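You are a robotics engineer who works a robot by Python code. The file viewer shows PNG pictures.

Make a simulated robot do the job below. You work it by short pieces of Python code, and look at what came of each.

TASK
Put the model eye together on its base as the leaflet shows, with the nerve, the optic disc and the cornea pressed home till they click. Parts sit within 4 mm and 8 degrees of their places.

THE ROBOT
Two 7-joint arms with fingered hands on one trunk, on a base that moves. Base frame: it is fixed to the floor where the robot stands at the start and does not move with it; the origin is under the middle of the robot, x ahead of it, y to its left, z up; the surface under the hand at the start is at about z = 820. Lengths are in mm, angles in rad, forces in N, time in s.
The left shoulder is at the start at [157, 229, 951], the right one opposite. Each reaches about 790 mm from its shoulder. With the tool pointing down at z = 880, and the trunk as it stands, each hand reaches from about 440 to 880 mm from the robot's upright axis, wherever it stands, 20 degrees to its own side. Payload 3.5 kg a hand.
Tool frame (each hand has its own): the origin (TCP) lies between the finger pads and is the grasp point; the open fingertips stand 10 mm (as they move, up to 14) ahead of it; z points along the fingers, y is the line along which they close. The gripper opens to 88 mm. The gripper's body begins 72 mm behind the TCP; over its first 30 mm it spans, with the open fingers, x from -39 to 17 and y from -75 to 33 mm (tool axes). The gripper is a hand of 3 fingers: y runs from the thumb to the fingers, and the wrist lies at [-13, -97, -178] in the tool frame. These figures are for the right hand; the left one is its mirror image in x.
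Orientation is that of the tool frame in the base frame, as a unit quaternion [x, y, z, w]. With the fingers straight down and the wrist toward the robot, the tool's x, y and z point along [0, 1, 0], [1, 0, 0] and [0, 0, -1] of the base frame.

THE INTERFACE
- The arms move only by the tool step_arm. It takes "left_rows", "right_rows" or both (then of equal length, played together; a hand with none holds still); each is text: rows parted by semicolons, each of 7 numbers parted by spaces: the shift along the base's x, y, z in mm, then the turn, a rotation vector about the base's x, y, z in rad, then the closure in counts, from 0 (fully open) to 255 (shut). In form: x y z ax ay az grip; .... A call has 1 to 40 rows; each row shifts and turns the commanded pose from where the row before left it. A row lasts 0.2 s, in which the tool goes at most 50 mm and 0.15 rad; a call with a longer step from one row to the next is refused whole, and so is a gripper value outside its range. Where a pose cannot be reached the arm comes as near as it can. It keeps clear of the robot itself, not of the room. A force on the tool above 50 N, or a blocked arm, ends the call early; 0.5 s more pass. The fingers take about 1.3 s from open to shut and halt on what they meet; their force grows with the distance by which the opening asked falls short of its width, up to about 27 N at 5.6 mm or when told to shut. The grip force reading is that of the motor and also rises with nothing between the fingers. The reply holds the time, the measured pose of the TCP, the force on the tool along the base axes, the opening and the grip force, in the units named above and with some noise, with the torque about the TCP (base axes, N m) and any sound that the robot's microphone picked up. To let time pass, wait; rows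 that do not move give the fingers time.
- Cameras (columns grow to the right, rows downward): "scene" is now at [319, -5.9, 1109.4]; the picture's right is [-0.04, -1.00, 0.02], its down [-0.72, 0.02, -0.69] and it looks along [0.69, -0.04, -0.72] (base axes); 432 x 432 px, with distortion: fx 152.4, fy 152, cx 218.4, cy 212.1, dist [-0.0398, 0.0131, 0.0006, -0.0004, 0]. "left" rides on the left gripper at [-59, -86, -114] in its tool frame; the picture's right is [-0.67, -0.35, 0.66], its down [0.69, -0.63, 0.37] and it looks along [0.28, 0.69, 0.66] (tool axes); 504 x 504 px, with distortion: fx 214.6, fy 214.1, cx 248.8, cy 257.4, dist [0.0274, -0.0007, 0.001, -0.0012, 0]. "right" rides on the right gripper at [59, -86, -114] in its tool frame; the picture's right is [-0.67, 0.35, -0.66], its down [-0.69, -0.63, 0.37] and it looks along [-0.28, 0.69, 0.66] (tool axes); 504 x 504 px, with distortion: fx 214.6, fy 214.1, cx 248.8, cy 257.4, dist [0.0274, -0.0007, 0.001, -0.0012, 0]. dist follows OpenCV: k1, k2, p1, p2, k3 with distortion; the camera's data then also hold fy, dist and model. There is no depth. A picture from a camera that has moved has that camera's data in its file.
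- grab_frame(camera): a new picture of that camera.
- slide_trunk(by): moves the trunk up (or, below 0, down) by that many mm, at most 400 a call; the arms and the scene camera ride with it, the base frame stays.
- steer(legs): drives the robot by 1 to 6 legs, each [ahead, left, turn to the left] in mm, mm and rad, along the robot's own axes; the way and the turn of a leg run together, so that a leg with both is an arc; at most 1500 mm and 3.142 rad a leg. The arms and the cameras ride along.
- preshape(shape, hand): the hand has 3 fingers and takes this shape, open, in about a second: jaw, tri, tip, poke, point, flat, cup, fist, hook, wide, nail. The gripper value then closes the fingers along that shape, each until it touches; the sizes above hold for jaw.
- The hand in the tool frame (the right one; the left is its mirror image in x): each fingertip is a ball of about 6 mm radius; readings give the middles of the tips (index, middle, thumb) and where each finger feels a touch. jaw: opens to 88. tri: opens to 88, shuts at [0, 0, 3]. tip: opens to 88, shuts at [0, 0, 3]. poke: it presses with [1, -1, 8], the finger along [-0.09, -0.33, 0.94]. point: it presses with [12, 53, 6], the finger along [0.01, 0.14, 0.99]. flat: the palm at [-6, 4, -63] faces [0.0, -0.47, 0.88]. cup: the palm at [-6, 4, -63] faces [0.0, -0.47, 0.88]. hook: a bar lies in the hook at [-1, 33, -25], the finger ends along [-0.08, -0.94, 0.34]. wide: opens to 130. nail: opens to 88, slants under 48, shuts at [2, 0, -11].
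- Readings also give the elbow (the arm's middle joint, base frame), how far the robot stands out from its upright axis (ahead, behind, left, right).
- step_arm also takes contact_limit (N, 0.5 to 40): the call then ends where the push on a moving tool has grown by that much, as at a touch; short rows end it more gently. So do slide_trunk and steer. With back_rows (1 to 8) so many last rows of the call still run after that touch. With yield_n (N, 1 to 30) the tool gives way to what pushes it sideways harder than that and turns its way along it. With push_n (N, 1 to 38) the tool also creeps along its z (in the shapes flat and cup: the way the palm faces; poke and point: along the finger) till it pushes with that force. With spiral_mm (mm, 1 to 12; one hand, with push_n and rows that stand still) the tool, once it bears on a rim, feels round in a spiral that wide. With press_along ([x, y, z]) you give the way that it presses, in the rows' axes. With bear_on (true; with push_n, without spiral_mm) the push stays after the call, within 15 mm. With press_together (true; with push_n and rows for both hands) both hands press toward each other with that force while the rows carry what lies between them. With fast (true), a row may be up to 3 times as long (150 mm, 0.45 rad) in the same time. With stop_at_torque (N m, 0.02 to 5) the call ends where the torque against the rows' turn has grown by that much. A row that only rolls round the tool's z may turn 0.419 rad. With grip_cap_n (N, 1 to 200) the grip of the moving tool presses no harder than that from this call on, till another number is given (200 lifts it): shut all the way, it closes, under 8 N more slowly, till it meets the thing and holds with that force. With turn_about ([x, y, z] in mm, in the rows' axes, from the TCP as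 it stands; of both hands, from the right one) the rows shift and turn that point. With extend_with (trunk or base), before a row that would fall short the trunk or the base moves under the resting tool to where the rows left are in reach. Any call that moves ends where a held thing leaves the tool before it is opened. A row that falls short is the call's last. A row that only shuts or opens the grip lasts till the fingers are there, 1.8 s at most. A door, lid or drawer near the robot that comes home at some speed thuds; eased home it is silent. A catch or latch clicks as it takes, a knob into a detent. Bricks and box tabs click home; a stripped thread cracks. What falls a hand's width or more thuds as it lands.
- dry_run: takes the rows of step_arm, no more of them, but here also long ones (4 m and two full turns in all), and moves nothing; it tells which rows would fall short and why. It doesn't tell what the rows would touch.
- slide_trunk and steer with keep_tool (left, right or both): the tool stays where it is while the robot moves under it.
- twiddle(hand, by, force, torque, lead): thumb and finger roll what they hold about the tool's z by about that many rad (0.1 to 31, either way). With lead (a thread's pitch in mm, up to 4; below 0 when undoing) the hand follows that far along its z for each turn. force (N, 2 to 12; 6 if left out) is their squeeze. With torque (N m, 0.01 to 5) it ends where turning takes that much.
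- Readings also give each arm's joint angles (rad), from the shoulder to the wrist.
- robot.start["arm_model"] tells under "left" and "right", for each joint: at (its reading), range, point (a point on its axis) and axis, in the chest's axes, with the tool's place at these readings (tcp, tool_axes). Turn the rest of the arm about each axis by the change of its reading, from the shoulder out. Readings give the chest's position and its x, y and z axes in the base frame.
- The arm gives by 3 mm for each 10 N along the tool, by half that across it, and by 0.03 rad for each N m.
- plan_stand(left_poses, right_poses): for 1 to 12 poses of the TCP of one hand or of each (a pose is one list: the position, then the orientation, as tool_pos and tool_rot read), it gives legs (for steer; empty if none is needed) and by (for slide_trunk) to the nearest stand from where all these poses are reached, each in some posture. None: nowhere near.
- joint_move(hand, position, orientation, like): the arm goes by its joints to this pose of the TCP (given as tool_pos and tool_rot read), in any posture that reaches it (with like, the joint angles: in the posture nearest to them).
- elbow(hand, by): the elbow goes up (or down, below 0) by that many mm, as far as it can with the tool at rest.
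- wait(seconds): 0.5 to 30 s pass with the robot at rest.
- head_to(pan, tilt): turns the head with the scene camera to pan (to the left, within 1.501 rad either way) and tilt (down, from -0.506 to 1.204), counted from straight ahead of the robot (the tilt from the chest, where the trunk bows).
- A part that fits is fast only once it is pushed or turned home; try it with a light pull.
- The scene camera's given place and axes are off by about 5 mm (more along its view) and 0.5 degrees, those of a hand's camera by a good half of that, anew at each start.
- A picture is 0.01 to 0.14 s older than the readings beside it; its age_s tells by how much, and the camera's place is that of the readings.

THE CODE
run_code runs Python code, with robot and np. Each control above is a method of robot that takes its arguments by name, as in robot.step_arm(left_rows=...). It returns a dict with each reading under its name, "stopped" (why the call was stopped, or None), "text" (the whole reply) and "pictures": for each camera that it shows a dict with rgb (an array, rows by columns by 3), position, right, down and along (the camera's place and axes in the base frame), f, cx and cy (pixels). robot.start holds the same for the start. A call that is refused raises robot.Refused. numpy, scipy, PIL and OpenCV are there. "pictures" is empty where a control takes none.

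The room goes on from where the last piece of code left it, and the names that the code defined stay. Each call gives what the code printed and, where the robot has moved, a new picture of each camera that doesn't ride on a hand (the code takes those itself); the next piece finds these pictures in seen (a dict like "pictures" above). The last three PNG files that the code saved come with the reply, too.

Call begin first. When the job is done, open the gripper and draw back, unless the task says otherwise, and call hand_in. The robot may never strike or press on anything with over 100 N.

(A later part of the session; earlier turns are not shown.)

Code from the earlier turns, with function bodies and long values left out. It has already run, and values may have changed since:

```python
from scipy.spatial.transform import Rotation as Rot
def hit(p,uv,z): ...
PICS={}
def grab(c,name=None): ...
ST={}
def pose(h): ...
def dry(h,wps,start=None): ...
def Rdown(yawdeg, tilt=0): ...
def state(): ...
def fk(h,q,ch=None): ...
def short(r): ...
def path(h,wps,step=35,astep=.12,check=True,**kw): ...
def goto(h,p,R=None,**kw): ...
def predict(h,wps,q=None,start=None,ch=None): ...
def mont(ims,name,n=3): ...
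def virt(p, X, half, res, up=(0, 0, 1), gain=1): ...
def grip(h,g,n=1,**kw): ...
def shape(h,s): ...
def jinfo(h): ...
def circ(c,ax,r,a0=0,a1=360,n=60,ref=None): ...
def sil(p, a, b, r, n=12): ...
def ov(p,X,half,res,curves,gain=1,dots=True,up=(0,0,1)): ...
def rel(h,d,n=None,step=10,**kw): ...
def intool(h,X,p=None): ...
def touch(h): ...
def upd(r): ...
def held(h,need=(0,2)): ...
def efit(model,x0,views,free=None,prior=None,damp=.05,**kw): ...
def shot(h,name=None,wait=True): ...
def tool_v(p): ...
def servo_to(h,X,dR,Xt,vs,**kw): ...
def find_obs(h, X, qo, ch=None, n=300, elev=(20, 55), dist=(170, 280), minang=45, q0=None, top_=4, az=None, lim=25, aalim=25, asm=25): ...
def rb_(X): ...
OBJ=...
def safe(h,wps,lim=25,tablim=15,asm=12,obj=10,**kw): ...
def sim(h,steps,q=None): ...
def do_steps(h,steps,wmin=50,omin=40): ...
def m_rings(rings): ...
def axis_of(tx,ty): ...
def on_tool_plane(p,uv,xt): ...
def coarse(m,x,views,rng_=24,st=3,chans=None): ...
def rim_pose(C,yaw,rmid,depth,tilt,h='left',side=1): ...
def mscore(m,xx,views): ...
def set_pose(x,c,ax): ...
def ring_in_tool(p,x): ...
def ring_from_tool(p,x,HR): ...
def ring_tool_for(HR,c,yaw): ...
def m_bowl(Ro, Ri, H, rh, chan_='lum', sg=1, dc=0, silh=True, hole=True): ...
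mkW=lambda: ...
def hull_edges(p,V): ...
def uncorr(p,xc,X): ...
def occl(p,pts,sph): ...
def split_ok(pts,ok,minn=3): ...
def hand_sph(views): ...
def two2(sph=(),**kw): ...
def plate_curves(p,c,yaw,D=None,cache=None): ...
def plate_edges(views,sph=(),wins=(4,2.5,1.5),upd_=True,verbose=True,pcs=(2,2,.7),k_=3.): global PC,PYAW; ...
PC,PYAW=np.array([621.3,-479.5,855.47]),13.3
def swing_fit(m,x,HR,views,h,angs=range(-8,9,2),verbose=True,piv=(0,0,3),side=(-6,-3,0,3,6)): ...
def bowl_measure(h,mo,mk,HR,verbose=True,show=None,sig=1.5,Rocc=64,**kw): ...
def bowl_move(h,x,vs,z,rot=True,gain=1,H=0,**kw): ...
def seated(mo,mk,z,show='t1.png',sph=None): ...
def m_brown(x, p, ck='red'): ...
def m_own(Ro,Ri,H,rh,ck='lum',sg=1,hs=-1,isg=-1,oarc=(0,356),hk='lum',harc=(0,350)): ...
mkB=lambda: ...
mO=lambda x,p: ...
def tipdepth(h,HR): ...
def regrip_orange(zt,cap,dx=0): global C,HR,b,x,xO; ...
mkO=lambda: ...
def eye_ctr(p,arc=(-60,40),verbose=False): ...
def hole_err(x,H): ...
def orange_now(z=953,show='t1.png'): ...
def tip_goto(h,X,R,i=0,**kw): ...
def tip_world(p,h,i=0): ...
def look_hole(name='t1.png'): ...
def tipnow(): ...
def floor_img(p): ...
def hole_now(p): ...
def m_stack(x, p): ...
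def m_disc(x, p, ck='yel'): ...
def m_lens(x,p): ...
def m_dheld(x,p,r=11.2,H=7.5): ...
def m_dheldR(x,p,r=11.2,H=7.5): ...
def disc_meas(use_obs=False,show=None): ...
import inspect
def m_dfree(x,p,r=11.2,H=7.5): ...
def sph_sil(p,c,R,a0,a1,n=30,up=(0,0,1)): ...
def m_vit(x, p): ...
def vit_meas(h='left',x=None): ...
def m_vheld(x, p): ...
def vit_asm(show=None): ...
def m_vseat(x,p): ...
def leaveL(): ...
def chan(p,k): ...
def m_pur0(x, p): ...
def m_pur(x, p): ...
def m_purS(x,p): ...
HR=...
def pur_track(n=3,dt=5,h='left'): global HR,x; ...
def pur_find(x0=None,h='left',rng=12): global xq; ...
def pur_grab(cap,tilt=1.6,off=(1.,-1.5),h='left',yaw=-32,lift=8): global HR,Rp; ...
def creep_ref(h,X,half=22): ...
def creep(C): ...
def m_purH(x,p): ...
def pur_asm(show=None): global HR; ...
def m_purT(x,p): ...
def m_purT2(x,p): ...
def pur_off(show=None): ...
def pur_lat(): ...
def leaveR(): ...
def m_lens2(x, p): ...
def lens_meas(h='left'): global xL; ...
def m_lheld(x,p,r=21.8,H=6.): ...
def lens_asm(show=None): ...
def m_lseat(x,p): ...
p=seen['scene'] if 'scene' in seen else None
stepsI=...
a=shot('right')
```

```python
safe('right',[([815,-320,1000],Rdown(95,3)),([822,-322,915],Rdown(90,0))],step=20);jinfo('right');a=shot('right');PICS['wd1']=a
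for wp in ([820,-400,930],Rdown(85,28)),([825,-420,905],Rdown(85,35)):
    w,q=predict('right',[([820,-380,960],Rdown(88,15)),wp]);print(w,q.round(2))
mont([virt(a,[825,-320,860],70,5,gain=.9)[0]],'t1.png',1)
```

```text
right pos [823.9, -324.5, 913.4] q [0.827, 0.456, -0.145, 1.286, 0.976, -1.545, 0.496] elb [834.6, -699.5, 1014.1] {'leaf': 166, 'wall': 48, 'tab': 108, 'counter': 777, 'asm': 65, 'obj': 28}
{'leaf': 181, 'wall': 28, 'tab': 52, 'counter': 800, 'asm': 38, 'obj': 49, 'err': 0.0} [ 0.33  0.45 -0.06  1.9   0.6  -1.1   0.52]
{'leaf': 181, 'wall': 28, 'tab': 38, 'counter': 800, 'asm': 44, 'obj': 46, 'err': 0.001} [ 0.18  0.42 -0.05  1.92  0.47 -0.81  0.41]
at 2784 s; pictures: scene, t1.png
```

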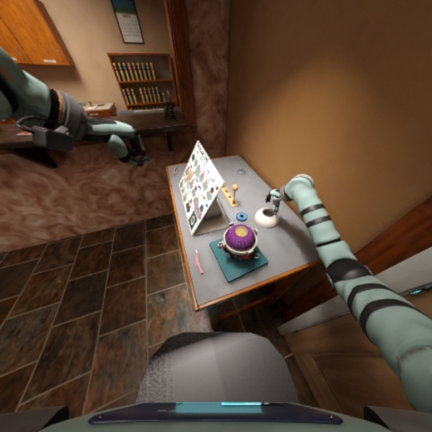

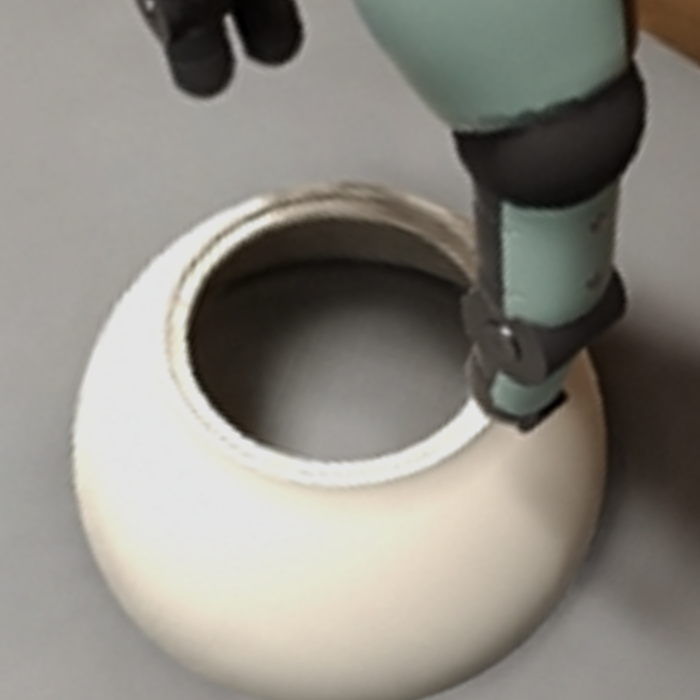

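```python
upd(robot.elbow(hand='right',by=-15));jinfo('right')
wp=[([820,-350,950],Rdown(88,12)),([820,-385,935],Rdown(88,30))];w,q=predict('right',wp);print(w)
safe('right',wp,step=15,astep=.07);jinfo('right');b=shot('right');PICS['wd2']=b;print(b['position'])
mont([virt(b,[825,-320,855],70,7,gain=.85)[0]],'t1.png',1)
```

```text
right pos [821.3, -323.0, 915.3] q [0.822, 0.325, 0.04, 1.285, 0.86, -1.62, 0.396] elb [801.7, -693.6, 1000.7] {'leaf': 166, 'wall': 75, 'tab': 111, 'counter': 776, 'asm': 67, 'obj': 31}
{'leaf': 172, 'wall': 66, 'tab': 42, 'counter': 785, 'asm': 41, 'obj': 43, 'err': 0.0}
right pos [820.7, -386.1, 934.4] q [0.347, 0.305, 0.063, 1.864, 0.661, -1.093, 0.267] elb [803.8, -823.6, 919.7] {'leaf': 219, 'wall': 70, 'tab': 41, 'counter': 836, 'asm': 42, 'obj': 54}
[ 756.616 -520.676  989.774]
at 2788 s; pictures: scene, t1.png
```

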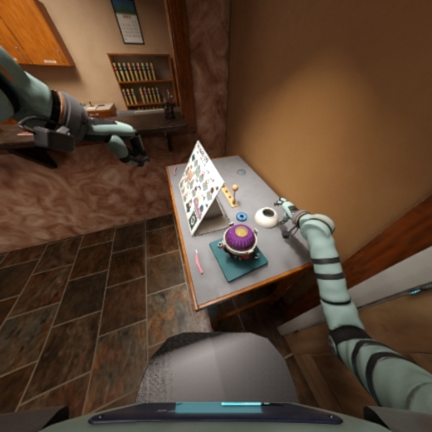

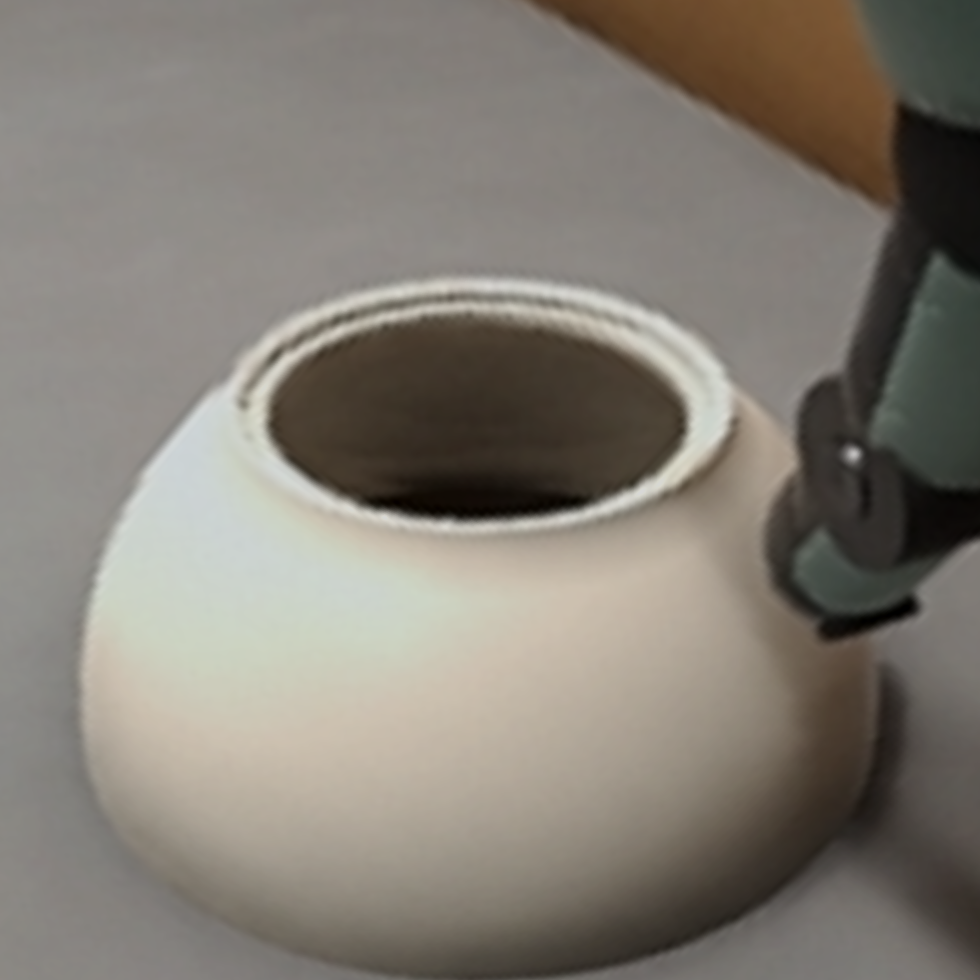

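```python
def m_wd0(x,p):
    # cx,cy,R(base), zt,rc(outer), rh,zh, rrec, zc
    v=p['position']-np.r_[x[:2],0];v[2]=0;Z=[0,0,1];c=lambda z:np.r_[x[:2],z]
    return [(circ(c(820.2),Z,x[2],-55,55,30,v),'lum',0),(circ(c(x[3]),Z,x[4],150,250,30,v),'lum',0),(circ(c(x[6]),Z,x[5],130,300,40,v),'lum',-1),(circ(c(x[3]),Z,x[7],160,250,24,v),'lum',-1),(sph_sil(p,c(x[8]),x[2],225,275,16),'lum',1)]
x0=np.array([824,-321,60,874,35,29.5,871,32,820]);a,b=PICS['wd1'],PICS['wd2']
xs=[]
for p in (a,b):
    x=coarse(m_wd0,x0,[p],rng_=6,st=1.);x=efit(m_wd0,x,[p],wins=(4,3,2,1.2),gmin=2,free=[0,1,2,3,4,5,6,7]);xs.append(x)
XW=xs[1].copy()
v=b['position']-np.r_[XW[:2],0];v[2]=0;v/=np.linalg.norm(v);s=np.cross([0,0,1],v)
mont([ov(p,[825,-320,855],70,4.5,[c[0] for c in m_wd0(x,p)],gain=.85) for p,x in zip((a,b),xs)]+[ov(b,np.r_[XW[:2],872]-s*35,15,21,[circ(np.r_[XW[:2],XW[3]],[0,0,1],XW[4],0,360,100),sph_sil(b,np.r_[XW[:2],820],XW[2],180,300,60)],gain=.85)],'t1.png',3)
```

```text
fit [ 822.8  -319.2    59.89  870.25   36.28   29.15  868.03   33.36  820.  ] n 144 med 0.15 sd [0.22 0.1  0.14 0.95 0.78 0.24 0.48 0.67]
fit [ 823.27 -319.76   59.59  871.01   32.45   28.93  868.33   32.14  820.  ] n 148 med 0.1 sd [0.2  0.17 0.17 0.42 0.65 0.23 0.23 0.67]
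at 2788 s; pictures: t1.png
```

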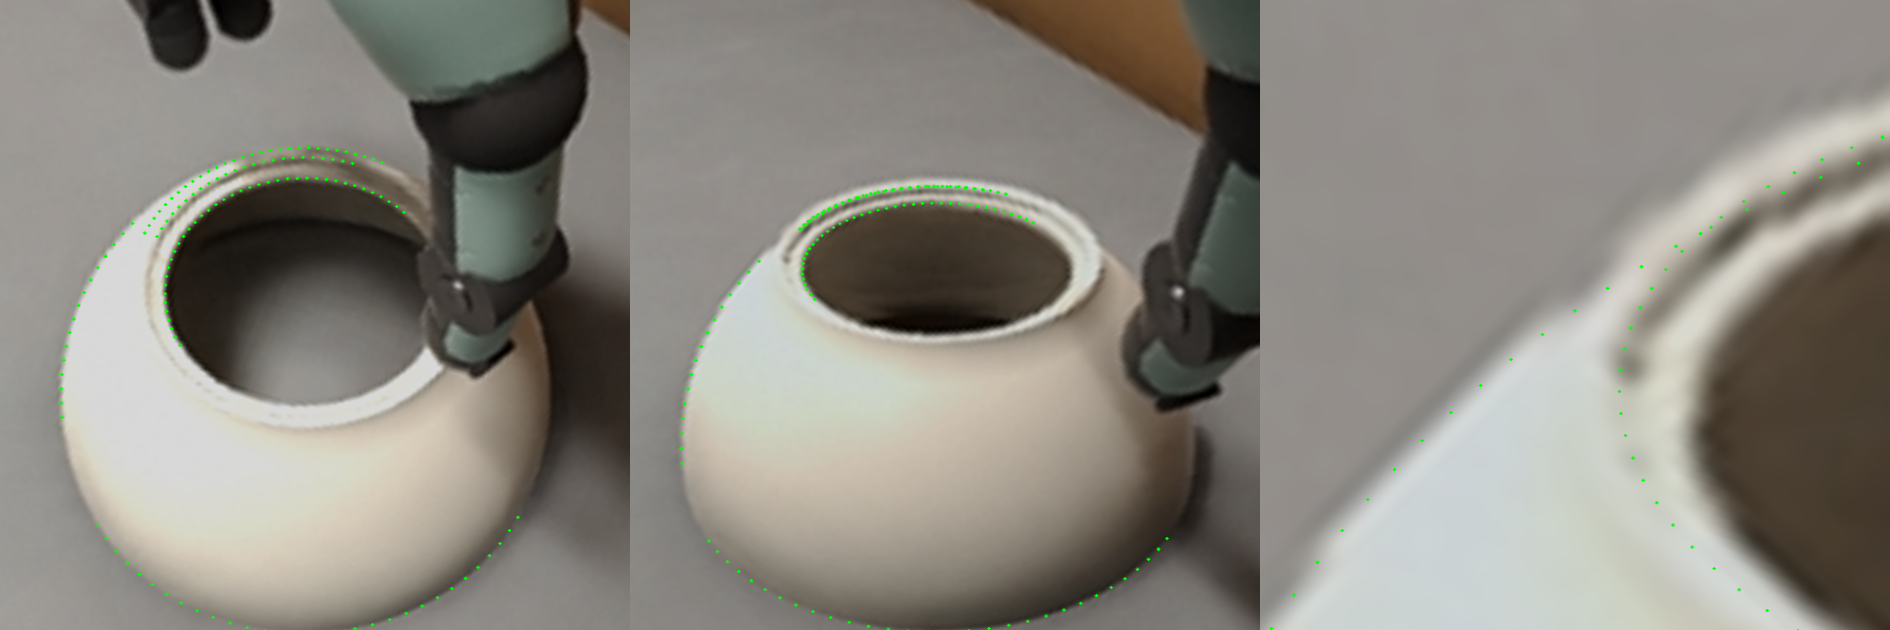

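```python
XW=np.array([823,-319.5,59.8,871.3,34.5,29.05,868.2,32.3,820]);OBJ['dome']=(823,-319.5,60,872)
Rp=Rdown(118)
safe('right',[([810,-350,980],Rdown(90,12)),([760,-310,1010],Rdown(105,3))],step=20,astep=.08);upd(robot.elbow(hand='right',by=15))
safe('right',[([708,-280,980],Rp),([708,-280,880],Rp)],step=15);jinfo('right');a=shot('right')
def m_iris0(x,p):
    v=p['position']-np.r_[x[:2],0];v[2]=0;Z=[0,0,1]
    return [(circ(np.r_[x[:2],x[2]],Z,x[3],100,260,30,v),'blu',1),(circ(np.r_[x[:2],820.2],Z,x[3],-65,40,24,v),'blu',1),(circ(np.r_[x[:2],x[2]],Z,x[4],0,350,30,v),'lum',-1)]
x0=coarse(m_iris0,np.array([708,-280,830,28,9.]),[a],rng_=9,st=1.);xI=efit(m_iris0,x0,[a],wins=(4,2,1.5),gmin=2)
mont([ov(a,np.r_[xI[:2],825],40,8,[c[0] for c in m_iris0(xI,a)],gain=1.1)],'t1.png',1);print(ST['right_opening'])
```

```text
right pos [705.9, -280.4, 877.9] q [1.016, 0.272, -0.23, 0.89, 1.11, -1.339, -0.068] elb [773.1, -650.5, 1039.8] {'leaf': 67, 'wall': 110, 'tab': 72, 'counter': 704, 'asm': 17, 'obj': 26}
fit [ 702.06 -283.18  832.29   26.98    9.36] n 89 med 0.1 sd [0.08 0.23 0.47 0.18 0.08]
66.5
at 2794 s; pictures: scene, t1.png
```

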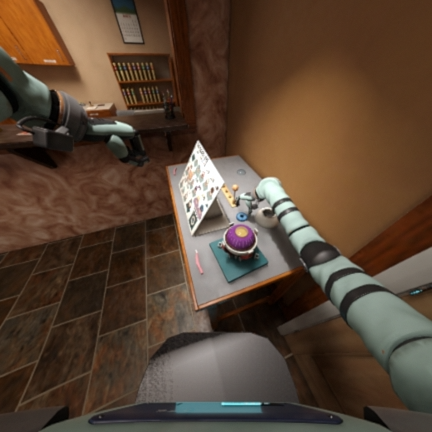

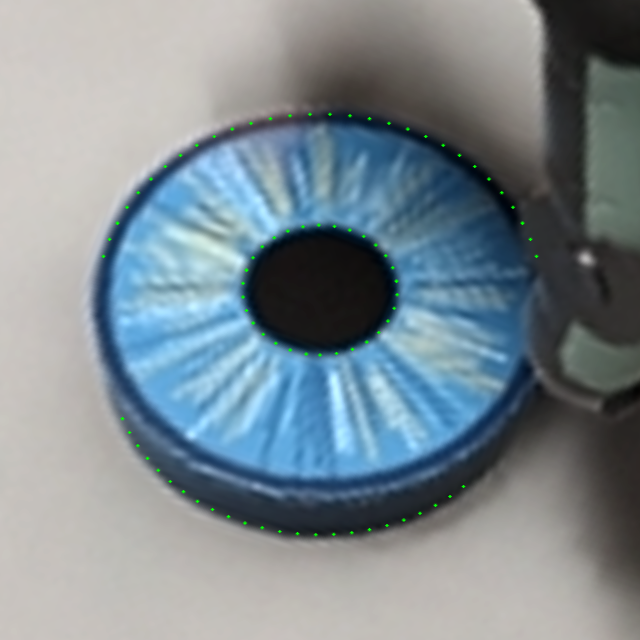

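```python
Rp=Rdown(122);off=np.array([-1.5,0,0]);xI[3]=27.2
def iris_find():
    global xI
    p=shot('right');xI=efit(m_iris0,xI,[p],free=[0,1],wins=(4,2,1.5),gmin=2,verbose=False);e=intool('right',np.r_[xI[:2],826]);print('iris',xI[:2].round(1),'in tool',e.round(1));return e,p
w,q=predict('right',[(np.r_[xI[:2],850]-Rp.apply(off),Rp),(np.r_[xI[:2],829]-Rp.apply(off),Rp)]);print(w)
goto('right',np.r_[xI[:2],848]-Rp.apply(off),Rp,step=5,contact_limit=3,check=False)
for i in range(4):
    e,p=iris_find()
    if np.abs(e[:2]-off[:2]).max()<1: break
    rel('right',Rp.apply(np.r_[(e[:2]-off[:2])*.6,0]),step=1.5)
r=rel('right',[0,0,-25],step=1.5,contact_limit=2);state();touch('right');jinfo('right');e,p=iris_find()
mont([ov(p,np.r_[xI[:2],828],45,7,[c[0] for c in m_iris0(xI,p)],gain=1.2)],'t1.png',1)
```

```text
{'leaf': 39, 'wall': 117, 'tab': 22, 'counter': 712, 'asm': 16, 'obj': 23, 'err': 0.001}
iris [ 702.2 -283.5] in tool [-0.7  0.9 22.9]
STOPPED: stopped in row 14 (right hand): the force on the tool changed by as much as was asked; the commanded pose now lies on the row's line, as far along as the tool got
   open 66.4 gf 0.0 F [-0.2, -0.5, 0.7] tips [[4.8, 40.2, 4.1], [-9.2, 39.2, 3.2], [0.0, -39.7, 2.4]] touch [None, [-6.3, 40.8, 10.5], None]
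right pos [701.5, -282.8, 830.0] q [1.014, 0.234, -0.237, 0.728, 1.119, -1.196, -0.286] elb [762.6, -646.7, 1034.2] {'leaf': 40, 'wall': 121, 'tab': 25, 'counter': 717, 'asm': 15, 'obj': 23}
iris [ 701.  -282.5] in tool [0.3 0.4 4. ]
at 2801 s; pictures: scene, t1.png
```

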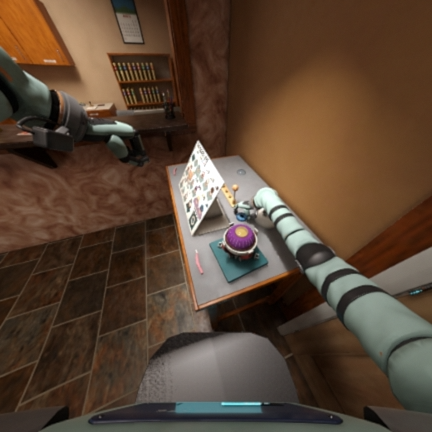

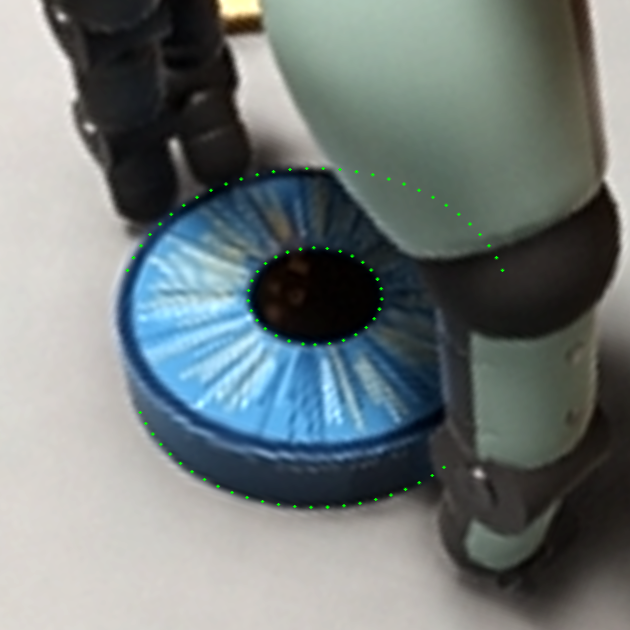

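```python
grip('right',255,n=4,grip_cap_n=6);state();touch('right')
def m_irisH(x,p,r=27.2,H=12.):
    ax=axis_of(x[3],x[4]);c=np.array(x[:3]);v=p['position']-c;v=v-ax*(v@ax)
    return [(circ(c+ax*H,ax,r,180,265,20,v),'blu',1),(circ(c,ax,r,-70,15,20,v),'blu',1),(circ(c+ax*H,ax,9.36,150,400,24,v),'lum',-1),(circ(c+ax*H,ax,r-2.4,-100,20,24,v),'lum',1)]
def iris_track(n=1,dt=4):
    global HR,x
    ims=[]
    for i in range(n):
        p=shot('right');x0=ring_from_tool(tool_v(p),np.zeros(5),HR);x=efit(m_irisH,x0,[p],wins=(4,2,1.5),gmin=2,verbose=False,prior=lambda x:(x-x0)*[.2,.2,.3,.2,.2]);HR=ring_in_tool(p,x)
        print(HR[0].round(1),x[3:].round(1),end=' ');touch('right');ims.append(ov(p,x[:3]+[0,0,6],42,7,[c[0] for c in m_irisH(x,p)],gain=1.2))
        if i<n-1: upd(robot.wait(seconds=dt))
    mont(ims,'t1.png',len(ims))
e,p=iris_find();HR=ring_in_tool(p,np.r_[xI[:2],820.2,0,0]);print(HR[0])
rel('right',[0,0,14],step=2.5);iris_track(1);p0=pose('right')[0]
for k in range(2):
    path('right',[(p0+[10,15,2],Rp),(p0+[10,10,30],Rp),(p0,Rp)],step=18)
iris_track(3,6)
```

```text
open 50.6 gf 6.0 F [-0.3, 0.3, 1.3] tips [[4.3, 32.1, 3.2], [-8.7, 32.3, 3.9], [0.1, -31.2, 2.5]] touch [[4.0, 28.3, 3.1], [-7.4, 29.5, 5.5], [-0.4, -25.7, 2.0]]
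iris [ 700.7 -281.2] in tool [-0.1  1.6  4.2]
[-0.118  1.648  9.999]
[ 0.9 -1.4  7.9] [-0.6  0.8]    open 49.8 gf 6.5 F [0.2, -0.3, -0.7] tips [[4.3, 32.1, 3.2], [-9.0, 32.0, 4.3], [-1.3, -30.3, 2.4]] touch [[3.9, 27.5, 3.1], [-8.2, 28.1, 3.4], [-1.9, -25.2, 2.0]]
[-1.5 -1.6  7.6] [-0.4  0.5]    open 50.8 gf 5.4 F [-0.2, 0.1, 0.0] tips [[4.3, 32.1, 3.2], [-9.0, 32.0, 4.3], [0.7, -30.5, 3.2]] touch [[4.6, 27.9, 1.9], [-8.0, 28.3, 2.3], [-1.5, -25.6, 1.9]]
[-1.6 -1.8  7.1] [-2.2  0.2]    open 49.4 gf 5.8 F [0.6, 0.9, 0.0] tips [[4.3, 32.1, 3.2], [-9.2, 32.5, 3.3], [0.1, -30.0, 2.2]] touch [[3.5, 28.0, 3.2], [-8.7, 28.1, 1.8], [-0.8, -25.6, 1.4]]
[-1.9 -1.7  7.2] [-2.4 -0.2]    open 49.6 gf 6.0 F [0.5, -0.3, 0.6] tips [[6.1, 31.6, 3.8], [-9.2, 32.5, 3.3], [0.2, -29.9, 2.2]] touch [[4.5, 28.0, 2.9], [-8.8, 28.2, 2.0], [-1.2, -26.5, 2.2]]
at 2822 s; pictures: scene, t1.png
```

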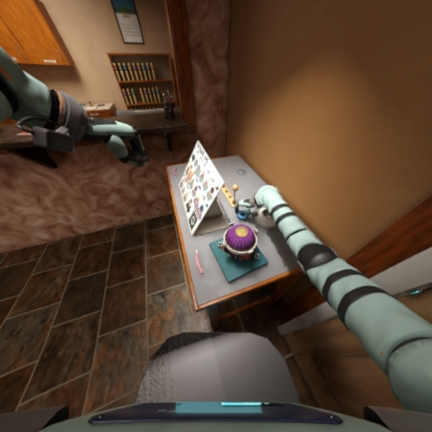

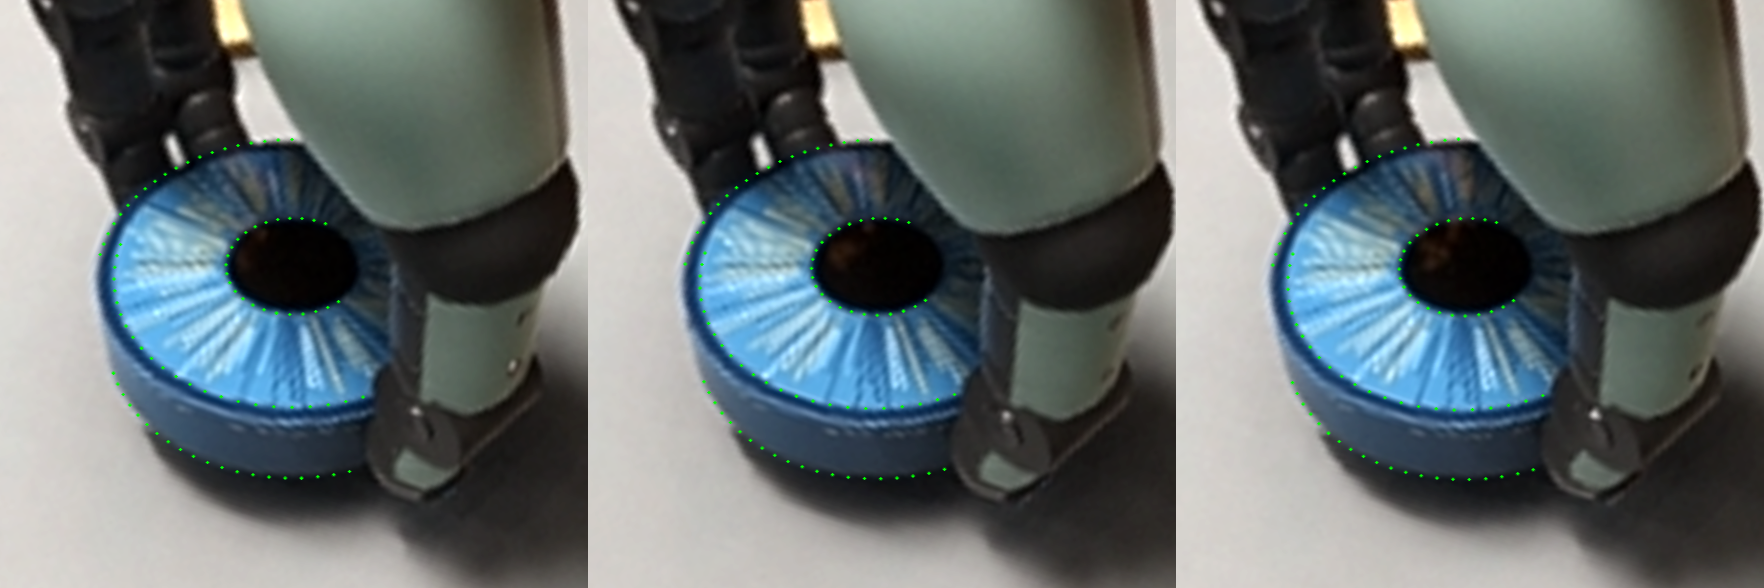

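```python
OBJ.pop('iris');OSK=set()
safe('right',[([706,-283,900],Rp),([712,-290,1040],Rp)],step=18,asm=8);held('right');jinfo('right')
for yw in (90,105,120):
    w,qw=predict('right',[(np.r_[PC[:2],1040],Rdown(yw)),(np.r_[PC[:2],984],Rdown(yw))]);print(yw,w,qw.round(2),fk('right',qw)[2][3].round())
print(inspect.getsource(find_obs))
```

```text
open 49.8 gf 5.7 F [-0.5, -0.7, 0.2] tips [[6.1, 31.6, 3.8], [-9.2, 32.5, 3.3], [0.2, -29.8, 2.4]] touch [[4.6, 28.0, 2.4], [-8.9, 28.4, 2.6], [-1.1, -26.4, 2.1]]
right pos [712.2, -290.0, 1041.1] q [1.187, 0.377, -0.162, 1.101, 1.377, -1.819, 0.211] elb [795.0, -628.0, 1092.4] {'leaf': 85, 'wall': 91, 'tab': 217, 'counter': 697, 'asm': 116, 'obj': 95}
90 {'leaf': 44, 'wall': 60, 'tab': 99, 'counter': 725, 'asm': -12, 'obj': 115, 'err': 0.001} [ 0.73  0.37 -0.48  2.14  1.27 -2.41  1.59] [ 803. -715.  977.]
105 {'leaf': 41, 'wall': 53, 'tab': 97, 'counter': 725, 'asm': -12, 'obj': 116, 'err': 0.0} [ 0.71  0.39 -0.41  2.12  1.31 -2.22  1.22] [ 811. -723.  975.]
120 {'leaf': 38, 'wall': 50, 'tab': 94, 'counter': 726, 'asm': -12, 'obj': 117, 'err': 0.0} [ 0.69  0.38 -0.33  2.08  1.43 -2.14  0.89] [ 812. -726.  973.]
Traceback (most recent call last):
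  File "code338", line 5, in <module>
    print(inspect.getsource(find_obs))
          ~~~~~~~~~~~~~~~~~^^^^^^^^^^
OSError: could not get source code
at 2825 s; pictures: scene
```

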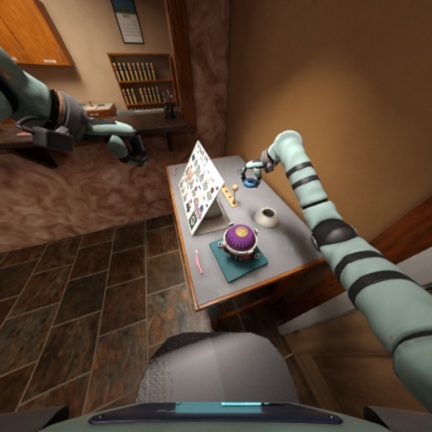

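```python
w,qw=predict('right',[([700,-420,1040],Rdown(105)),(np.r_[PC[:2],1040],Rdown(95)),(np.r_[PC[:2],984],Rdown(95))]);print(w)
out=find_obs('left',np.r_[PC[:2],965],qw,n=250,top_=5,elev=(5,25),dist=(200,280),az=(185,25),rmax=160,minang=35,lim=35,aalim=35)
```

```text
{'leaf': 77, 'wall': 40, 'tab': 106, 'counter': 734, 'asm': -12, 'obj': 119, 'err': 0.001}
131 [ 489. -433.  967.] {'yaw': 13, 'tilt': 35, 'lean': -9, 'uv': array([302., 221.]), 'd': 269, 'el': 11, 'az': -174, 'ang': 60, 'aa': 61, 'leaf': 70, 'wall': 458, 'tab': 139, 'counter': 789, 'asm': 27, 'obj': 269}
128 [ 487. -422. 1014.] {'yaw': -9, 'tilt': 41, 'lean': 21, 'uv': array([332., 233.]), 'd': 278, 'el': 12, 'az': -176, 'ang': 60, 'aa': 64, 'leaf': 86, 'wall': 462, 'tab': 179, 'counter': 795, 'asm': 61, 'obj': 288}
127 [ 520. -409. 1039.] {'yaw': -3, 'tilt': 56, 'lean': -21, 'uv': array([341., 323.]), 'd': 274, 'el': 16, 'az': 167, 'ang': 68, 'aa': 56, 'leaf': 68, 'wall': 436, 'tab': 131, 'counter': 682, 'asm': 69, 'obj': 275}
125 [ 499. -447. 1007.] {'yaw': 18, 'tilt': 53, 'lean': -13, 'uv': array([335., 280.]), 'd': 267, 'el': 11, 'az': -169, 'ang': 58, 'aa': 58, 'leaf': 93, 'wall': 456, 'tab': 160, 'counter': 810, 'asm': 56, 'obj': 293}
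125 [ 500. -418.  982.] {'yaw': 23, 'tilt': 53, 'lean': -18, 'uv': array([349., 253.]), 'd': 257, 'el': 5, 'az': -175, 'ang': 65, 'aa': 64, 'leaf': 59, 'wall': 456, 'tab': 132, 'counter': 786, 'asm': 48, 'obj': 262}
at 2825 s; pictures: none, as the robot has not moved
```

```python
_,po,RO,qo,_=out[3];OBS_L2=(po-np.r_[PC[:2],0],RO)
wps=[(po+[-60,-60,140],Rdown(30,30)),(po+[-25,-20,50],RO),(po,RO)];w,q=predict('left',wps);print(w,q.round(2),qo.round(2))
safe('left',wps);jinfo('left')
Rp=Rdown(95);safe('right',[([700,-420,1040],Rdown(105)),(np.r_[PC[:2],1040],Rp),(np.r_[PC[:2],1012],Rp)],step=15,asm=5);jinfo('right')
def m_irisS(x,p,r=27.2,H=12.):
    ax=axis_of(x[3],x[4]);c=np.array(x[:3]);v=p['position']-c;v=v-ax*(v@ax)
    return [(circ(c,ax,r,-55,55,24,v),'blu',1),(circ(c+ax*H,ax,r,130,230,20,v),'blu',1)]
def iris_asm(show=None):
    global HR
    c0=ring_from_tool(pose('right'),np.zeros(5),HR)[:3];vs=two2([(c0,32),(np.r_[PC[:2],939],63)],verbose=False);p=vs[1]
    x0=ring_from_tool(tool_v(p),np.zeros(5),HR);x1=efit(m_irisH,x0,[p],wins=(4,2,1.5),gmin=2,verbose=False,prior=lambda x:(x-x0)*[.2,.2,.3,.2,.2]);HR=ring_in_tool(p,x1)
    x2=efit(lambda x,q:(m_irisH if q['cam']=='right' else m_irisS)(x,q),x1,vs,wins=(4,2,1.5),gmin=2,verbose=False)
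    mp=lambda x,q:[(circ(np.r_[x[:2],974.7],[0,0,1],35.05,-80,20,24,(q['position']-np.r_[PC[:2],0])*[1,1,0]),'lum',1)] if q['cam']=='right' else [(sph_sil(q,np.r_[x[:2],941.3],50,108,130,14),'pur',1),(sph_sil(q,np.r_[x[:2],941.3],50,230,252,14),'pur',1)]
    xp=efit(mp,PC[:2]+[.7,-1],vs,wins=(4,2,1.5),gmin=1.5,verbose=False)
    print('own',(x1[:3]-np.r_[PC[:2],0]).round(1),x1[3:].round(1),'both',(x2[:3]-np.r_[PC[:2],0]).round(1),x2[3:].round(1),'purple',(xp-PC[:2]).round(1),'eye',(eye_ctr(p,arc=(-60,10))-PC[:2]).round(1),'PC',PC[:2].round(1));touch('right')
    ln=circ(np.r_[PC[:2]+[.7,-1.5],979.4],[0,0,1],21.9)
    if show: mont([ov(p,x2[:3],55,5.5,[c[0] for c in m_irisH(x2,p)+mp(xp,p)]+[ln],gain=1.2),ov(vs[0],x2[:3],55,5.5,[c[0] for c in m_irisS(x2,vs[0])+mp(xp,vs[0])]+[ln],gain=1.5)],show,2)
    return x1,x2,xp,vs
x1,x2,xp,vs=iris_asm('t1.png')
```

```text
{'leaf': 93, 'wall': 456, 'tab': 42, 'counter': 810, 'asm': 56, 'obj': 293, 'err': 0.018} [ 0.36  0.34 -0.15  1.89  1.91 -1.12 -0.51] [ 1.14  1.13 -1.45  1.92  0.8   0.49  0.34]
Traceback (most recent call last):
  File "code340", line 3, in <module>
    safe('left',wps);jinfo('left')
    ~~~~^^^^^^^^^^^^
  File "code180", line 13, in safe
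    r=path(h,wps,**kw); c=clear(h)
  File "code7", line 19, in path
    if s: raise RuntimeError('dry: '+str(s))
          ^^^^^^^^^^^^^^^^^^^^^^^^^^^^^^^^^^
RuntimeError: dry: {'left hand would fall short': 'row 3 (row 3: joint 4 at its end (1 is at the shoulder); short by 9.0 mm and 0.035 rad; another posture of the arm reaches the last pose; with extend_with the robot looks for a place from which the rows are in reach)'}
at 2825 s; pictures: scene
```

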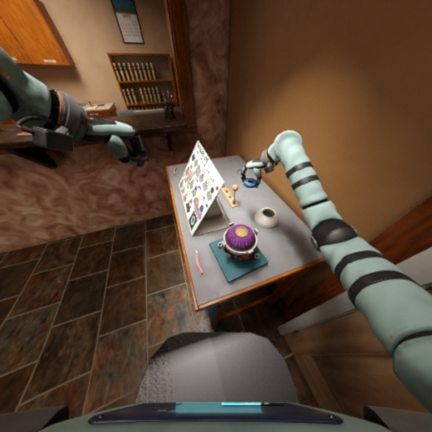

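```python
print(pose('left')[0],ST['left_joint angles'])
for k in (0,1,3):
    _,po,RO,qo,_=out[k]
    for mid in ([440,-400,1180],[480,-420,1170]):
        wps=[(np.array(mid),Rdown(30,15)),(po+[-10,-5,70],RO),(po,RO)];w,q=predict('left',wps);print(k,mid,w,q.round(2),short(dry('left',wps)))
```

```text
[ 373.7 -448.1 1231.9] [1.592, 1.477, -0.806, 2.196, 2.014, -1.45, 1.136]
0 [440, -400, 1180] {'leaf': 71, 'wall': 457, 'tab': 139, 'counter': 789, 'asm': 26, 'obj': 269, 'err': 0.001} [ 0.65  0.85 -0.65  1.85  1.97 -0.72 -0.49] {}
0 [480, -420, 1170] {'leaf': 71, 'wall': 457, 'tab': 139, 'counter': 789, 'asm': 26, 'obj': 269, 'err': 0.0} [ 0.67  0.86 -0.67  1.85  1.98 -0.7  -0.5 ] {}
1 [440, -400, 1180] {'leaf': 86, 'wall': 462, 'tab': 146, 'counter': 795, 'asm': 61, 'obj': 288, 'err': 0.001} [ 0.62  0.84 -0.54  1.92  1.99 -0.68 -0.88] {}
1 [480, -420, 1170] {'leaf': 86, 'wall': 461, 'tab': 151, 'counter': 795, 'asm': 61, 'obj': 288, 'err': 0.001} [ 0.63  0.86 -0.57  1.92  2.01 -0.65 -0.9 ] {}
3 [440, -400, 1180] {'leaf': 93, 'wall': 456, 'tab': 100, 'counter': 801, 'asm': 56, 'obj': 293, 'err': 0.001} [ 0.47  0.7  -0.47  1.9   2.13 -0.65 -0.76] {}
3 [480, -420, 1170] {'leaf': 93, 'wall': 456, 'tab': 103, 'counter': 810, 'asm': 56, 'obj': 293, 'err': 0.001} [ 0.48  0.72 -0.48  1.9   2.15 -0.63 -0.78] {}
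at 2825 s; pictures: scene
```

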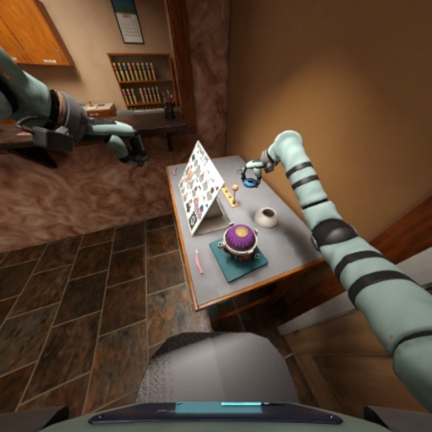

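```python
_,po,RO,qo,_=out[3];OBS_L2=(po-np.r_[PC[:2],0],RO)
def obsL2():
    po,RO=OBS_L2[0]+np.r_[PC[:2],0],OBS_L2[1];safe('left',[(np.array([480,-420,1170.]),Rdown(30,15)),(po+[-10,-5,70],RO),(po,RO)]);jinfo('left')
obsL2()
Rp=Rdown(95);safe('right',[([700,-420,1040],Rdown(105)),(np.r_[PC[:2],1040],Rp),(np.r_[PC[:2],1012],Rp)],step=15,asm=5);jinfo('right')
def m_irisS(x,p,r=27.2,H=12.):
    ax=axis_of(x[3],x[4]);c=np.array(x[:3]);v=p['position']-c;v=v-ax*(v@ax)
    return [(circ(c,ax,r,-55,55,24,v),'blu',1),(circ(c+ax*H,ax,r,130,230,20,v),'blu',1)]
def iris_asm(show=None):
    global HR
    c0=ring_from_tool(pose('right'),np.zeros(5),HR)[:3];vs=two2([(c0,32),(np.r_[PC[:2],939],63)],verbose=False);p=vs[1]
    x0=ring_from_tool(tool_v(p),np.zeros(5),HR);x1=efit(m_irisH,x0,[p],wins=(4,2,1.5),gmin=2,verbose=False,prior=lambda x:(x-x0)*[.2,.2,.3,.2,.2]);HR=ring_in_tool(p,x1)
    x2=efit(lambda x,q:(m_irisH if q['cam']=='right' else m_irisS)(x,q),x1,vs,wins=(4,2,1.5),gmin=2,verbose=False)
    mp=lambda x,q:[(circ(np.r_[x[:2],974.7],[0,0,1],35.05,-80,20,24,(q['position']-np.r_[PC[:2],0])*[1,1,0]),'lum',1)] if q['cam']=='right' else [(sph_sil(q,np.r_[x[:2],941.3],50,108,130,14),'pur',1),(sph_sil(q,np.r_[x[:2],941.3],50,230,252,14),'pur',1)]
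    xp=efit(mp,PC[:2]+[.7,-1],vs,wins=(4,2,1.5),gmin=1.5,verbose=False)
    print('own',(x1[:3]-np.r_[PC[:2],0]).round(1),x1[3:].round(1),'both',(x2[:3]-np.r_[PC[:2],0]).round(1),x2[3:].round(1),'purple',(xp-PC[:2]).round(1),'eye',(eye_ctr(p,arc=(-60,10))-PC[:2]).round(1),'PC',PC[:2].round(1));touch('right')
    ln=circ(np.r_[PC[:2]+[.7,-1.5],979.4],[0,0,1],21.9)
    if show: mont([ov(p,x2[:3],55,5.5,[c[0] for c in m_irisH(x2,p)+mp(xp,p)]+[ln],gain=1.2),ov(vs[0],x2[:3],55,5.5,[c[0] for c in m_irisS(x2,vs[0])+mp(xp,vs[0])]+[ln],gain=1.5)],show,2)
    return x1,x2,xp,vs
x1,x2,xp,vs=iris_asm('t1.png')
```

```text
left pos [499.7, -445.4, 1007.6] q [0.468, 0.698, -0.457, 1.908, 2.115, -0.654, -0.745] elb [85.4, -641.6, 978.9] {'leaf': 94, 'wall': 456, 'tab': 99, 'counter': 811, 'asm': 59, 'obj': 295}
right pos [621.2, -476.7, 1010.6] q [0.838, 0.482, -0.51, 2.162, 1.429, -2.358, 1.621] elb [833.0, -697.1, 1011.1] {'leaf': 92, 'wall': 52, 'tab': 133, 'counter': 860, 'asm': 14, 'obj': 211}
own [   1.9    2.6 1001.8] [ 0.4 -0.2] both [   1.3    1.3 1003.1] [1.2 0.4] purple [ 0.3 -0.7] eye [-0.1  0.5] PC [ 623.2 -476.9]
   open 48.8 gf 6.1 F [-0.9, -0.6, 0.0] tips [[3.9, 30.4, 3.1], [-9.2, 32.5, 3.3], [0.0, -30.1, 2.3]] touch [[3.1, 28.0, 3.0], [-8.5, 28.1, 2.7], [-0.6, -25.9, 1.8]]
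at 2834 s; pictures: scene, t1.png
```

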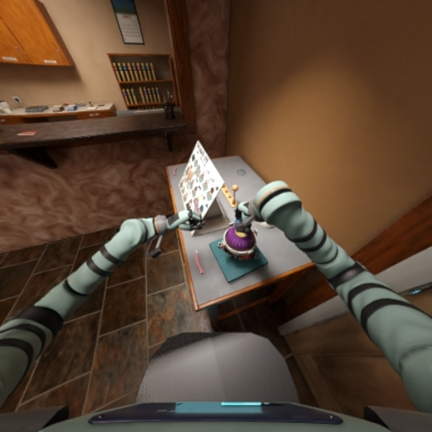

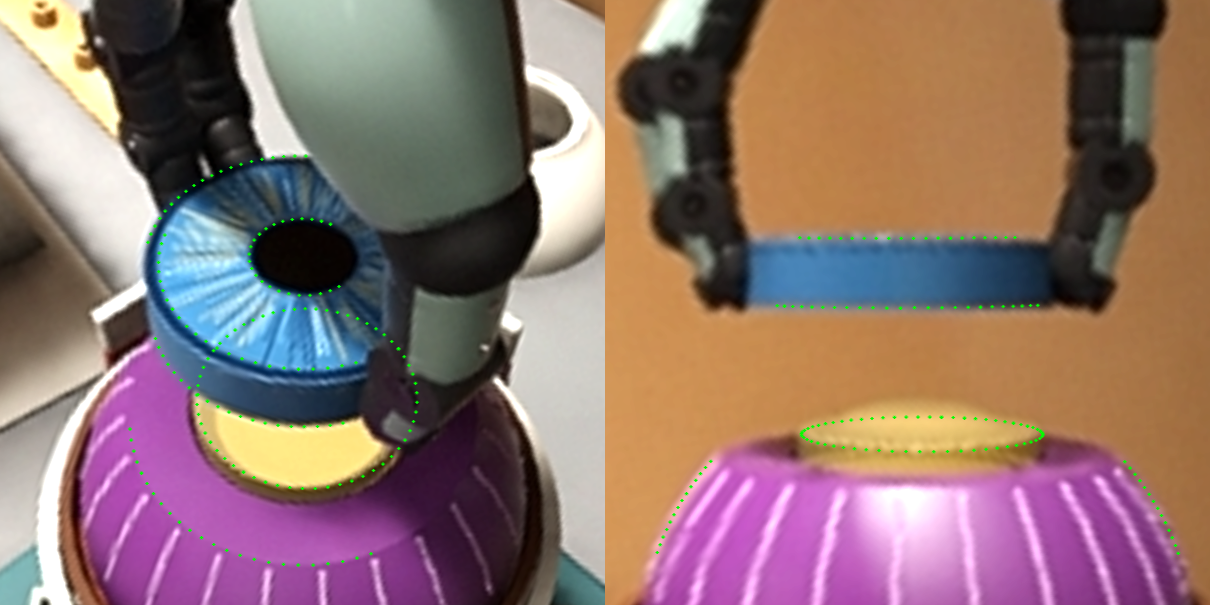

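```python
def m_irisS(x,p,r=27.4,H=12.):
    ax=axis_of(x[3],x[4]);c=np.array(x[:3]);v=p['position']-c;v=v-ax*(v@ax)
    return [(circ(c,ax,r,-55,55,24,v),'blu',1),(circ(c+ax*H,ax,r,130,230,20,v),'blu',1)]+[(s,'blu',1) for s in sil(p,c+ax*1.5,c+ax*(H-1.5),r,n=12)]
def lens_now(vs):
    m=lambda x,q:[(circ(np.r_[x[:2],975],[0,0,1],21.9,-80,15,20,(q['position']-np.r_[PC[:2],0])*[1,1,0]),'pur',-1)] if q['cam']=='right' else [(s,'pur',-1) for s in sil(q,np.r_[x[:2],974.5],np.r_[x[:2],977.5],21.9,n=8)]
    xl=efit(m,PC[:2]+[.7,-1.3],vs,wins=(3,2,1.5),gmin=2,verbose=False);print('lens',(xl-PC[:2]).round(1));return xl,m
x1,x2,xp,vs=iris_asm();xl,ml=lens_now(vs);LO=xl-PC[:2]
mont([ov(p,np.r_[PC[:2],988],45,7,[c[0] for c in ml(xl,p)+(m_irisH if p['cam']=='right' else m_irisS)(x2,p)],gain=1.3) for p in vs],'t0.png',2)
r=servo_to('right',x2[:3],Rot.identity(),np.r_[PC[:2]+LO,988],vs,step=3,check=False,contact_limit=2);x1,x2,xp,vs=iris_asm('t1.png');xl,ml=lens_now(vs)
```

```text
own [   2.2    3.4 1001.4] [0.9 0.3] both [   1.5    1.7 1003.4] [1.2 0.9] purple [ 0.3 -0.8] eye [-0.2  0.5] PC [ 623.3 -477. ]
   open 48.6 gf 6.4 F [0.8, 1.3, -0.3] tips [[6.1, 30.7, 2.4], [-9.2, 32.5, 3.3], [-1.8, -29.8, 1.8]] touch [[4.1, 27.7, 2.3], [-8.1, 27.9, 2.4], [-2.1, -25.7, 2.9]]
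lens [-0.3 -1. ]
own [ -0.6   1.3 985.9] [2.1 0.2] both [ -1.3   1.1 986.3] [4.9 0.6] purple [ 0.7 -0.6] eye [0.  0.7] PC [ 623.5 -477.1]
   open 48.4 gf 5.9 F [-1.2, -0.3, 0.8] tips [[6.1, 30.7, 2.4], [-9.5, 32.0, 4.3], [0.2, -30.9, 2.0]] touch [[3.6, 27.8, 3.2], [-7.9, 28.0, 3.3], [-1.6, -26.4, 1.9]]
lens [-1.  -1.2]
at 2837 s; pictures: scene, t0.png, t1.png
```

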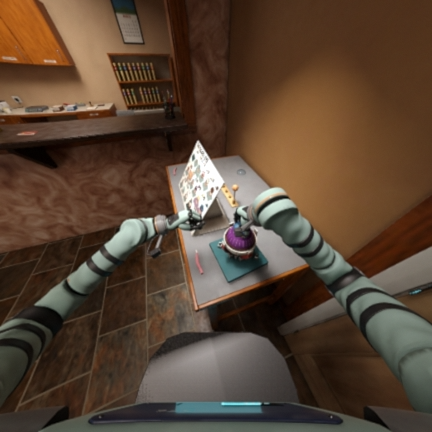

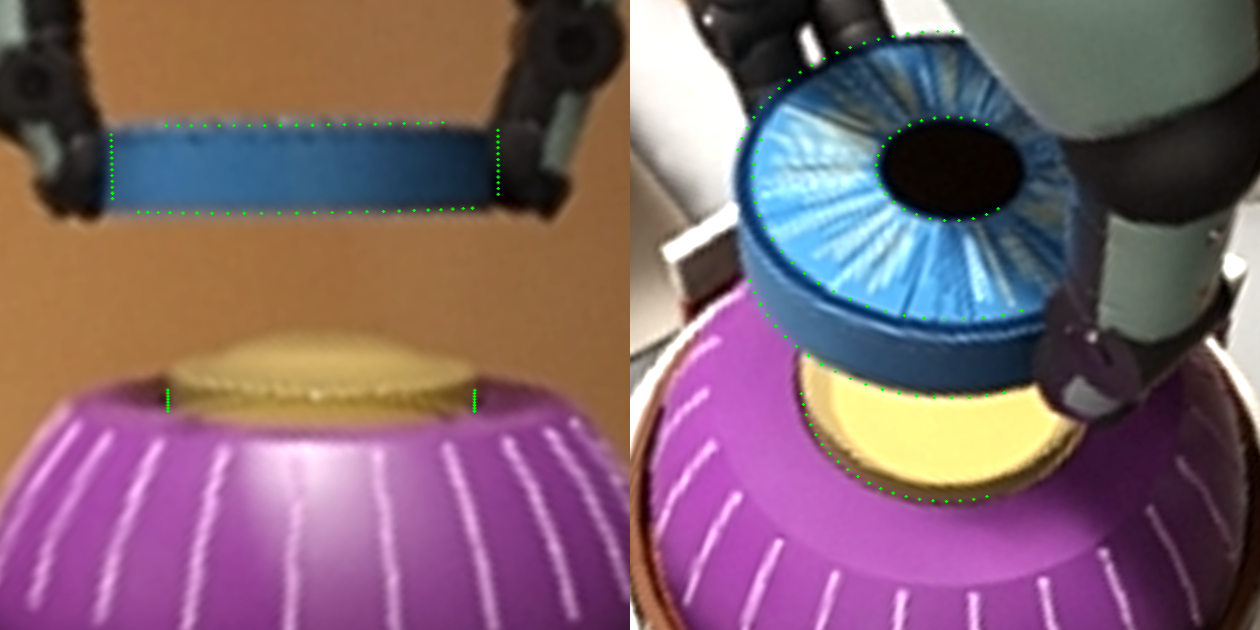

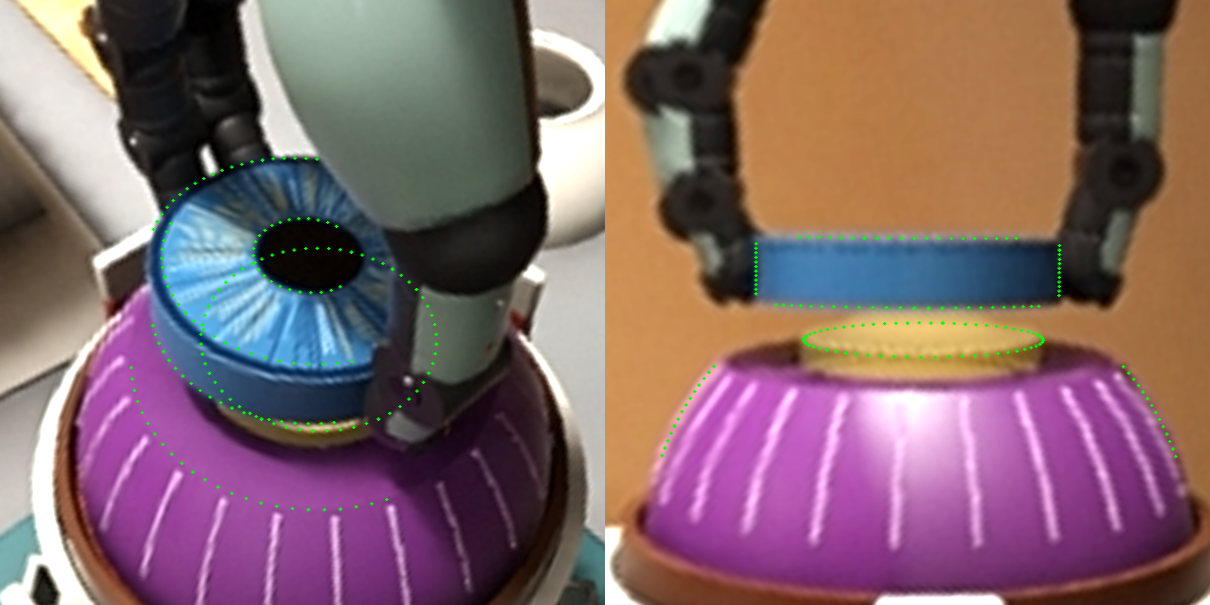

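```python
def iris_err():
    x1,x2,xp,vs=iris_asm('t1.png');xl,ml=lens_now(vs);d=np.array([PC[0]+.2-x1[0],xl[1]-x2[1]]);print('   err',d.round(1),'z',x2[2].round(1));return d,x2[2]
d=np.array([.8,-2.3]);z=986
for zt in (984,982.5,982,982):
    rel('right',np.r_[d*.7,zt-z],step=1.2,contact_limit=1.5);d,z=iris_err()
    if np.linalg.norm(d)<.8: break
r=rel('right',[0,0,-11],step=1,contact_limit=1.6);d,z=iris_err()
```

```text
own [  0.2  -0.4 985.4] [2.3 0.4] both [ -0.4  -0.3 985.2] [5.1 0.4] purple [ 1.  -0.6] eye [ 0.4 -0.7] PC [ 624.1 -476.6]
   open 48.4 gf 5.9 F [0.4, -0.3, -0.8] tips [[6.1, 30.7, 2.4], [-9.5, 32.0, 4.3], [0.2, -30.9, 2.0]] touch [[4.6, 27.8, 2.9], [-8.4, 27.6, 2.8], [-0.7, -26.7, 1.7]]
lens [-0.8 -1.4]
   err [ 0.  -1.1] z 985.2
own [ -0.5  -4.1 983.9] [2.5 0.9] both [ -0.8  -2.1 981.7] [ 5.4 -0.1] purple [ 0.5 -0.7] eye [0.  0.5] PC [ 623.9 -477.3]
   open 48.4 gf 5.9 F [-0.1, -0.1, 0.2] tips [[6.1, 30.7, 2.4], [-9.5, 32.0, 4.3], [0.2, -30.9, 2.0]] touch [[4.2, 27.8, 3.0], [-8.0, 28.4, 3.2], [-1.1, -25.3, 2.1]]
lens [-2.3 -1.4]
   err [0.7 0.6] z 981.7
own [  0.7  -2.3 983.5] [2.3 0.7] both [  0.4  -1.  982.2] [5.5 0.5] purple [ 0.5 -0.8] eye [-0.1  0.6] PC [ 623.5 -477.3]
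   open 48.4 gf 6.2 F [0.5, 0.0, -1.2] tips [[6.1, 30.7, 2.4], [-9.5, 32.0, 4.3], [0.2, -30.9, 2.0]] touch [[4.2, 27.6, 3.7], [-8.4, 27.1, 3.1], [-0.5, -26.3, 2.7]]
lens [-1.3 -1.6]
   err [-0.5 -0.6] z 982.2
STOPPED: stopped in row 8 (right hand): the force on the tool changed by as much as was asked; the commanded pose now lies on the row's line, as far along as the tool got
own [  1.3  -1.4 977.6] [0.6 0.3] both [  0.6  -0.9 977. ] [4.3 0.5] purple [ 0.9 -0.6] eye [ 0.4 -0.7] PC [ 623.4 -476.9]
   open 48.4 gf 6.1 F [0.5, 0.4, 0.2] tips [[6.1, 30.7, 2.4], [-9.5, 32.0, 4.3], [0.2, -30.9, 2.0]] touch [[3.7, 27.9, 3.1], [-8.1, 28.0, 2.9], [-1.4, -25.8, 1.5]]
lens [2.6 0.6]
   err [-1.1  1.5] z 977.0
at 2843 s; pictures: scene, t1.png
```

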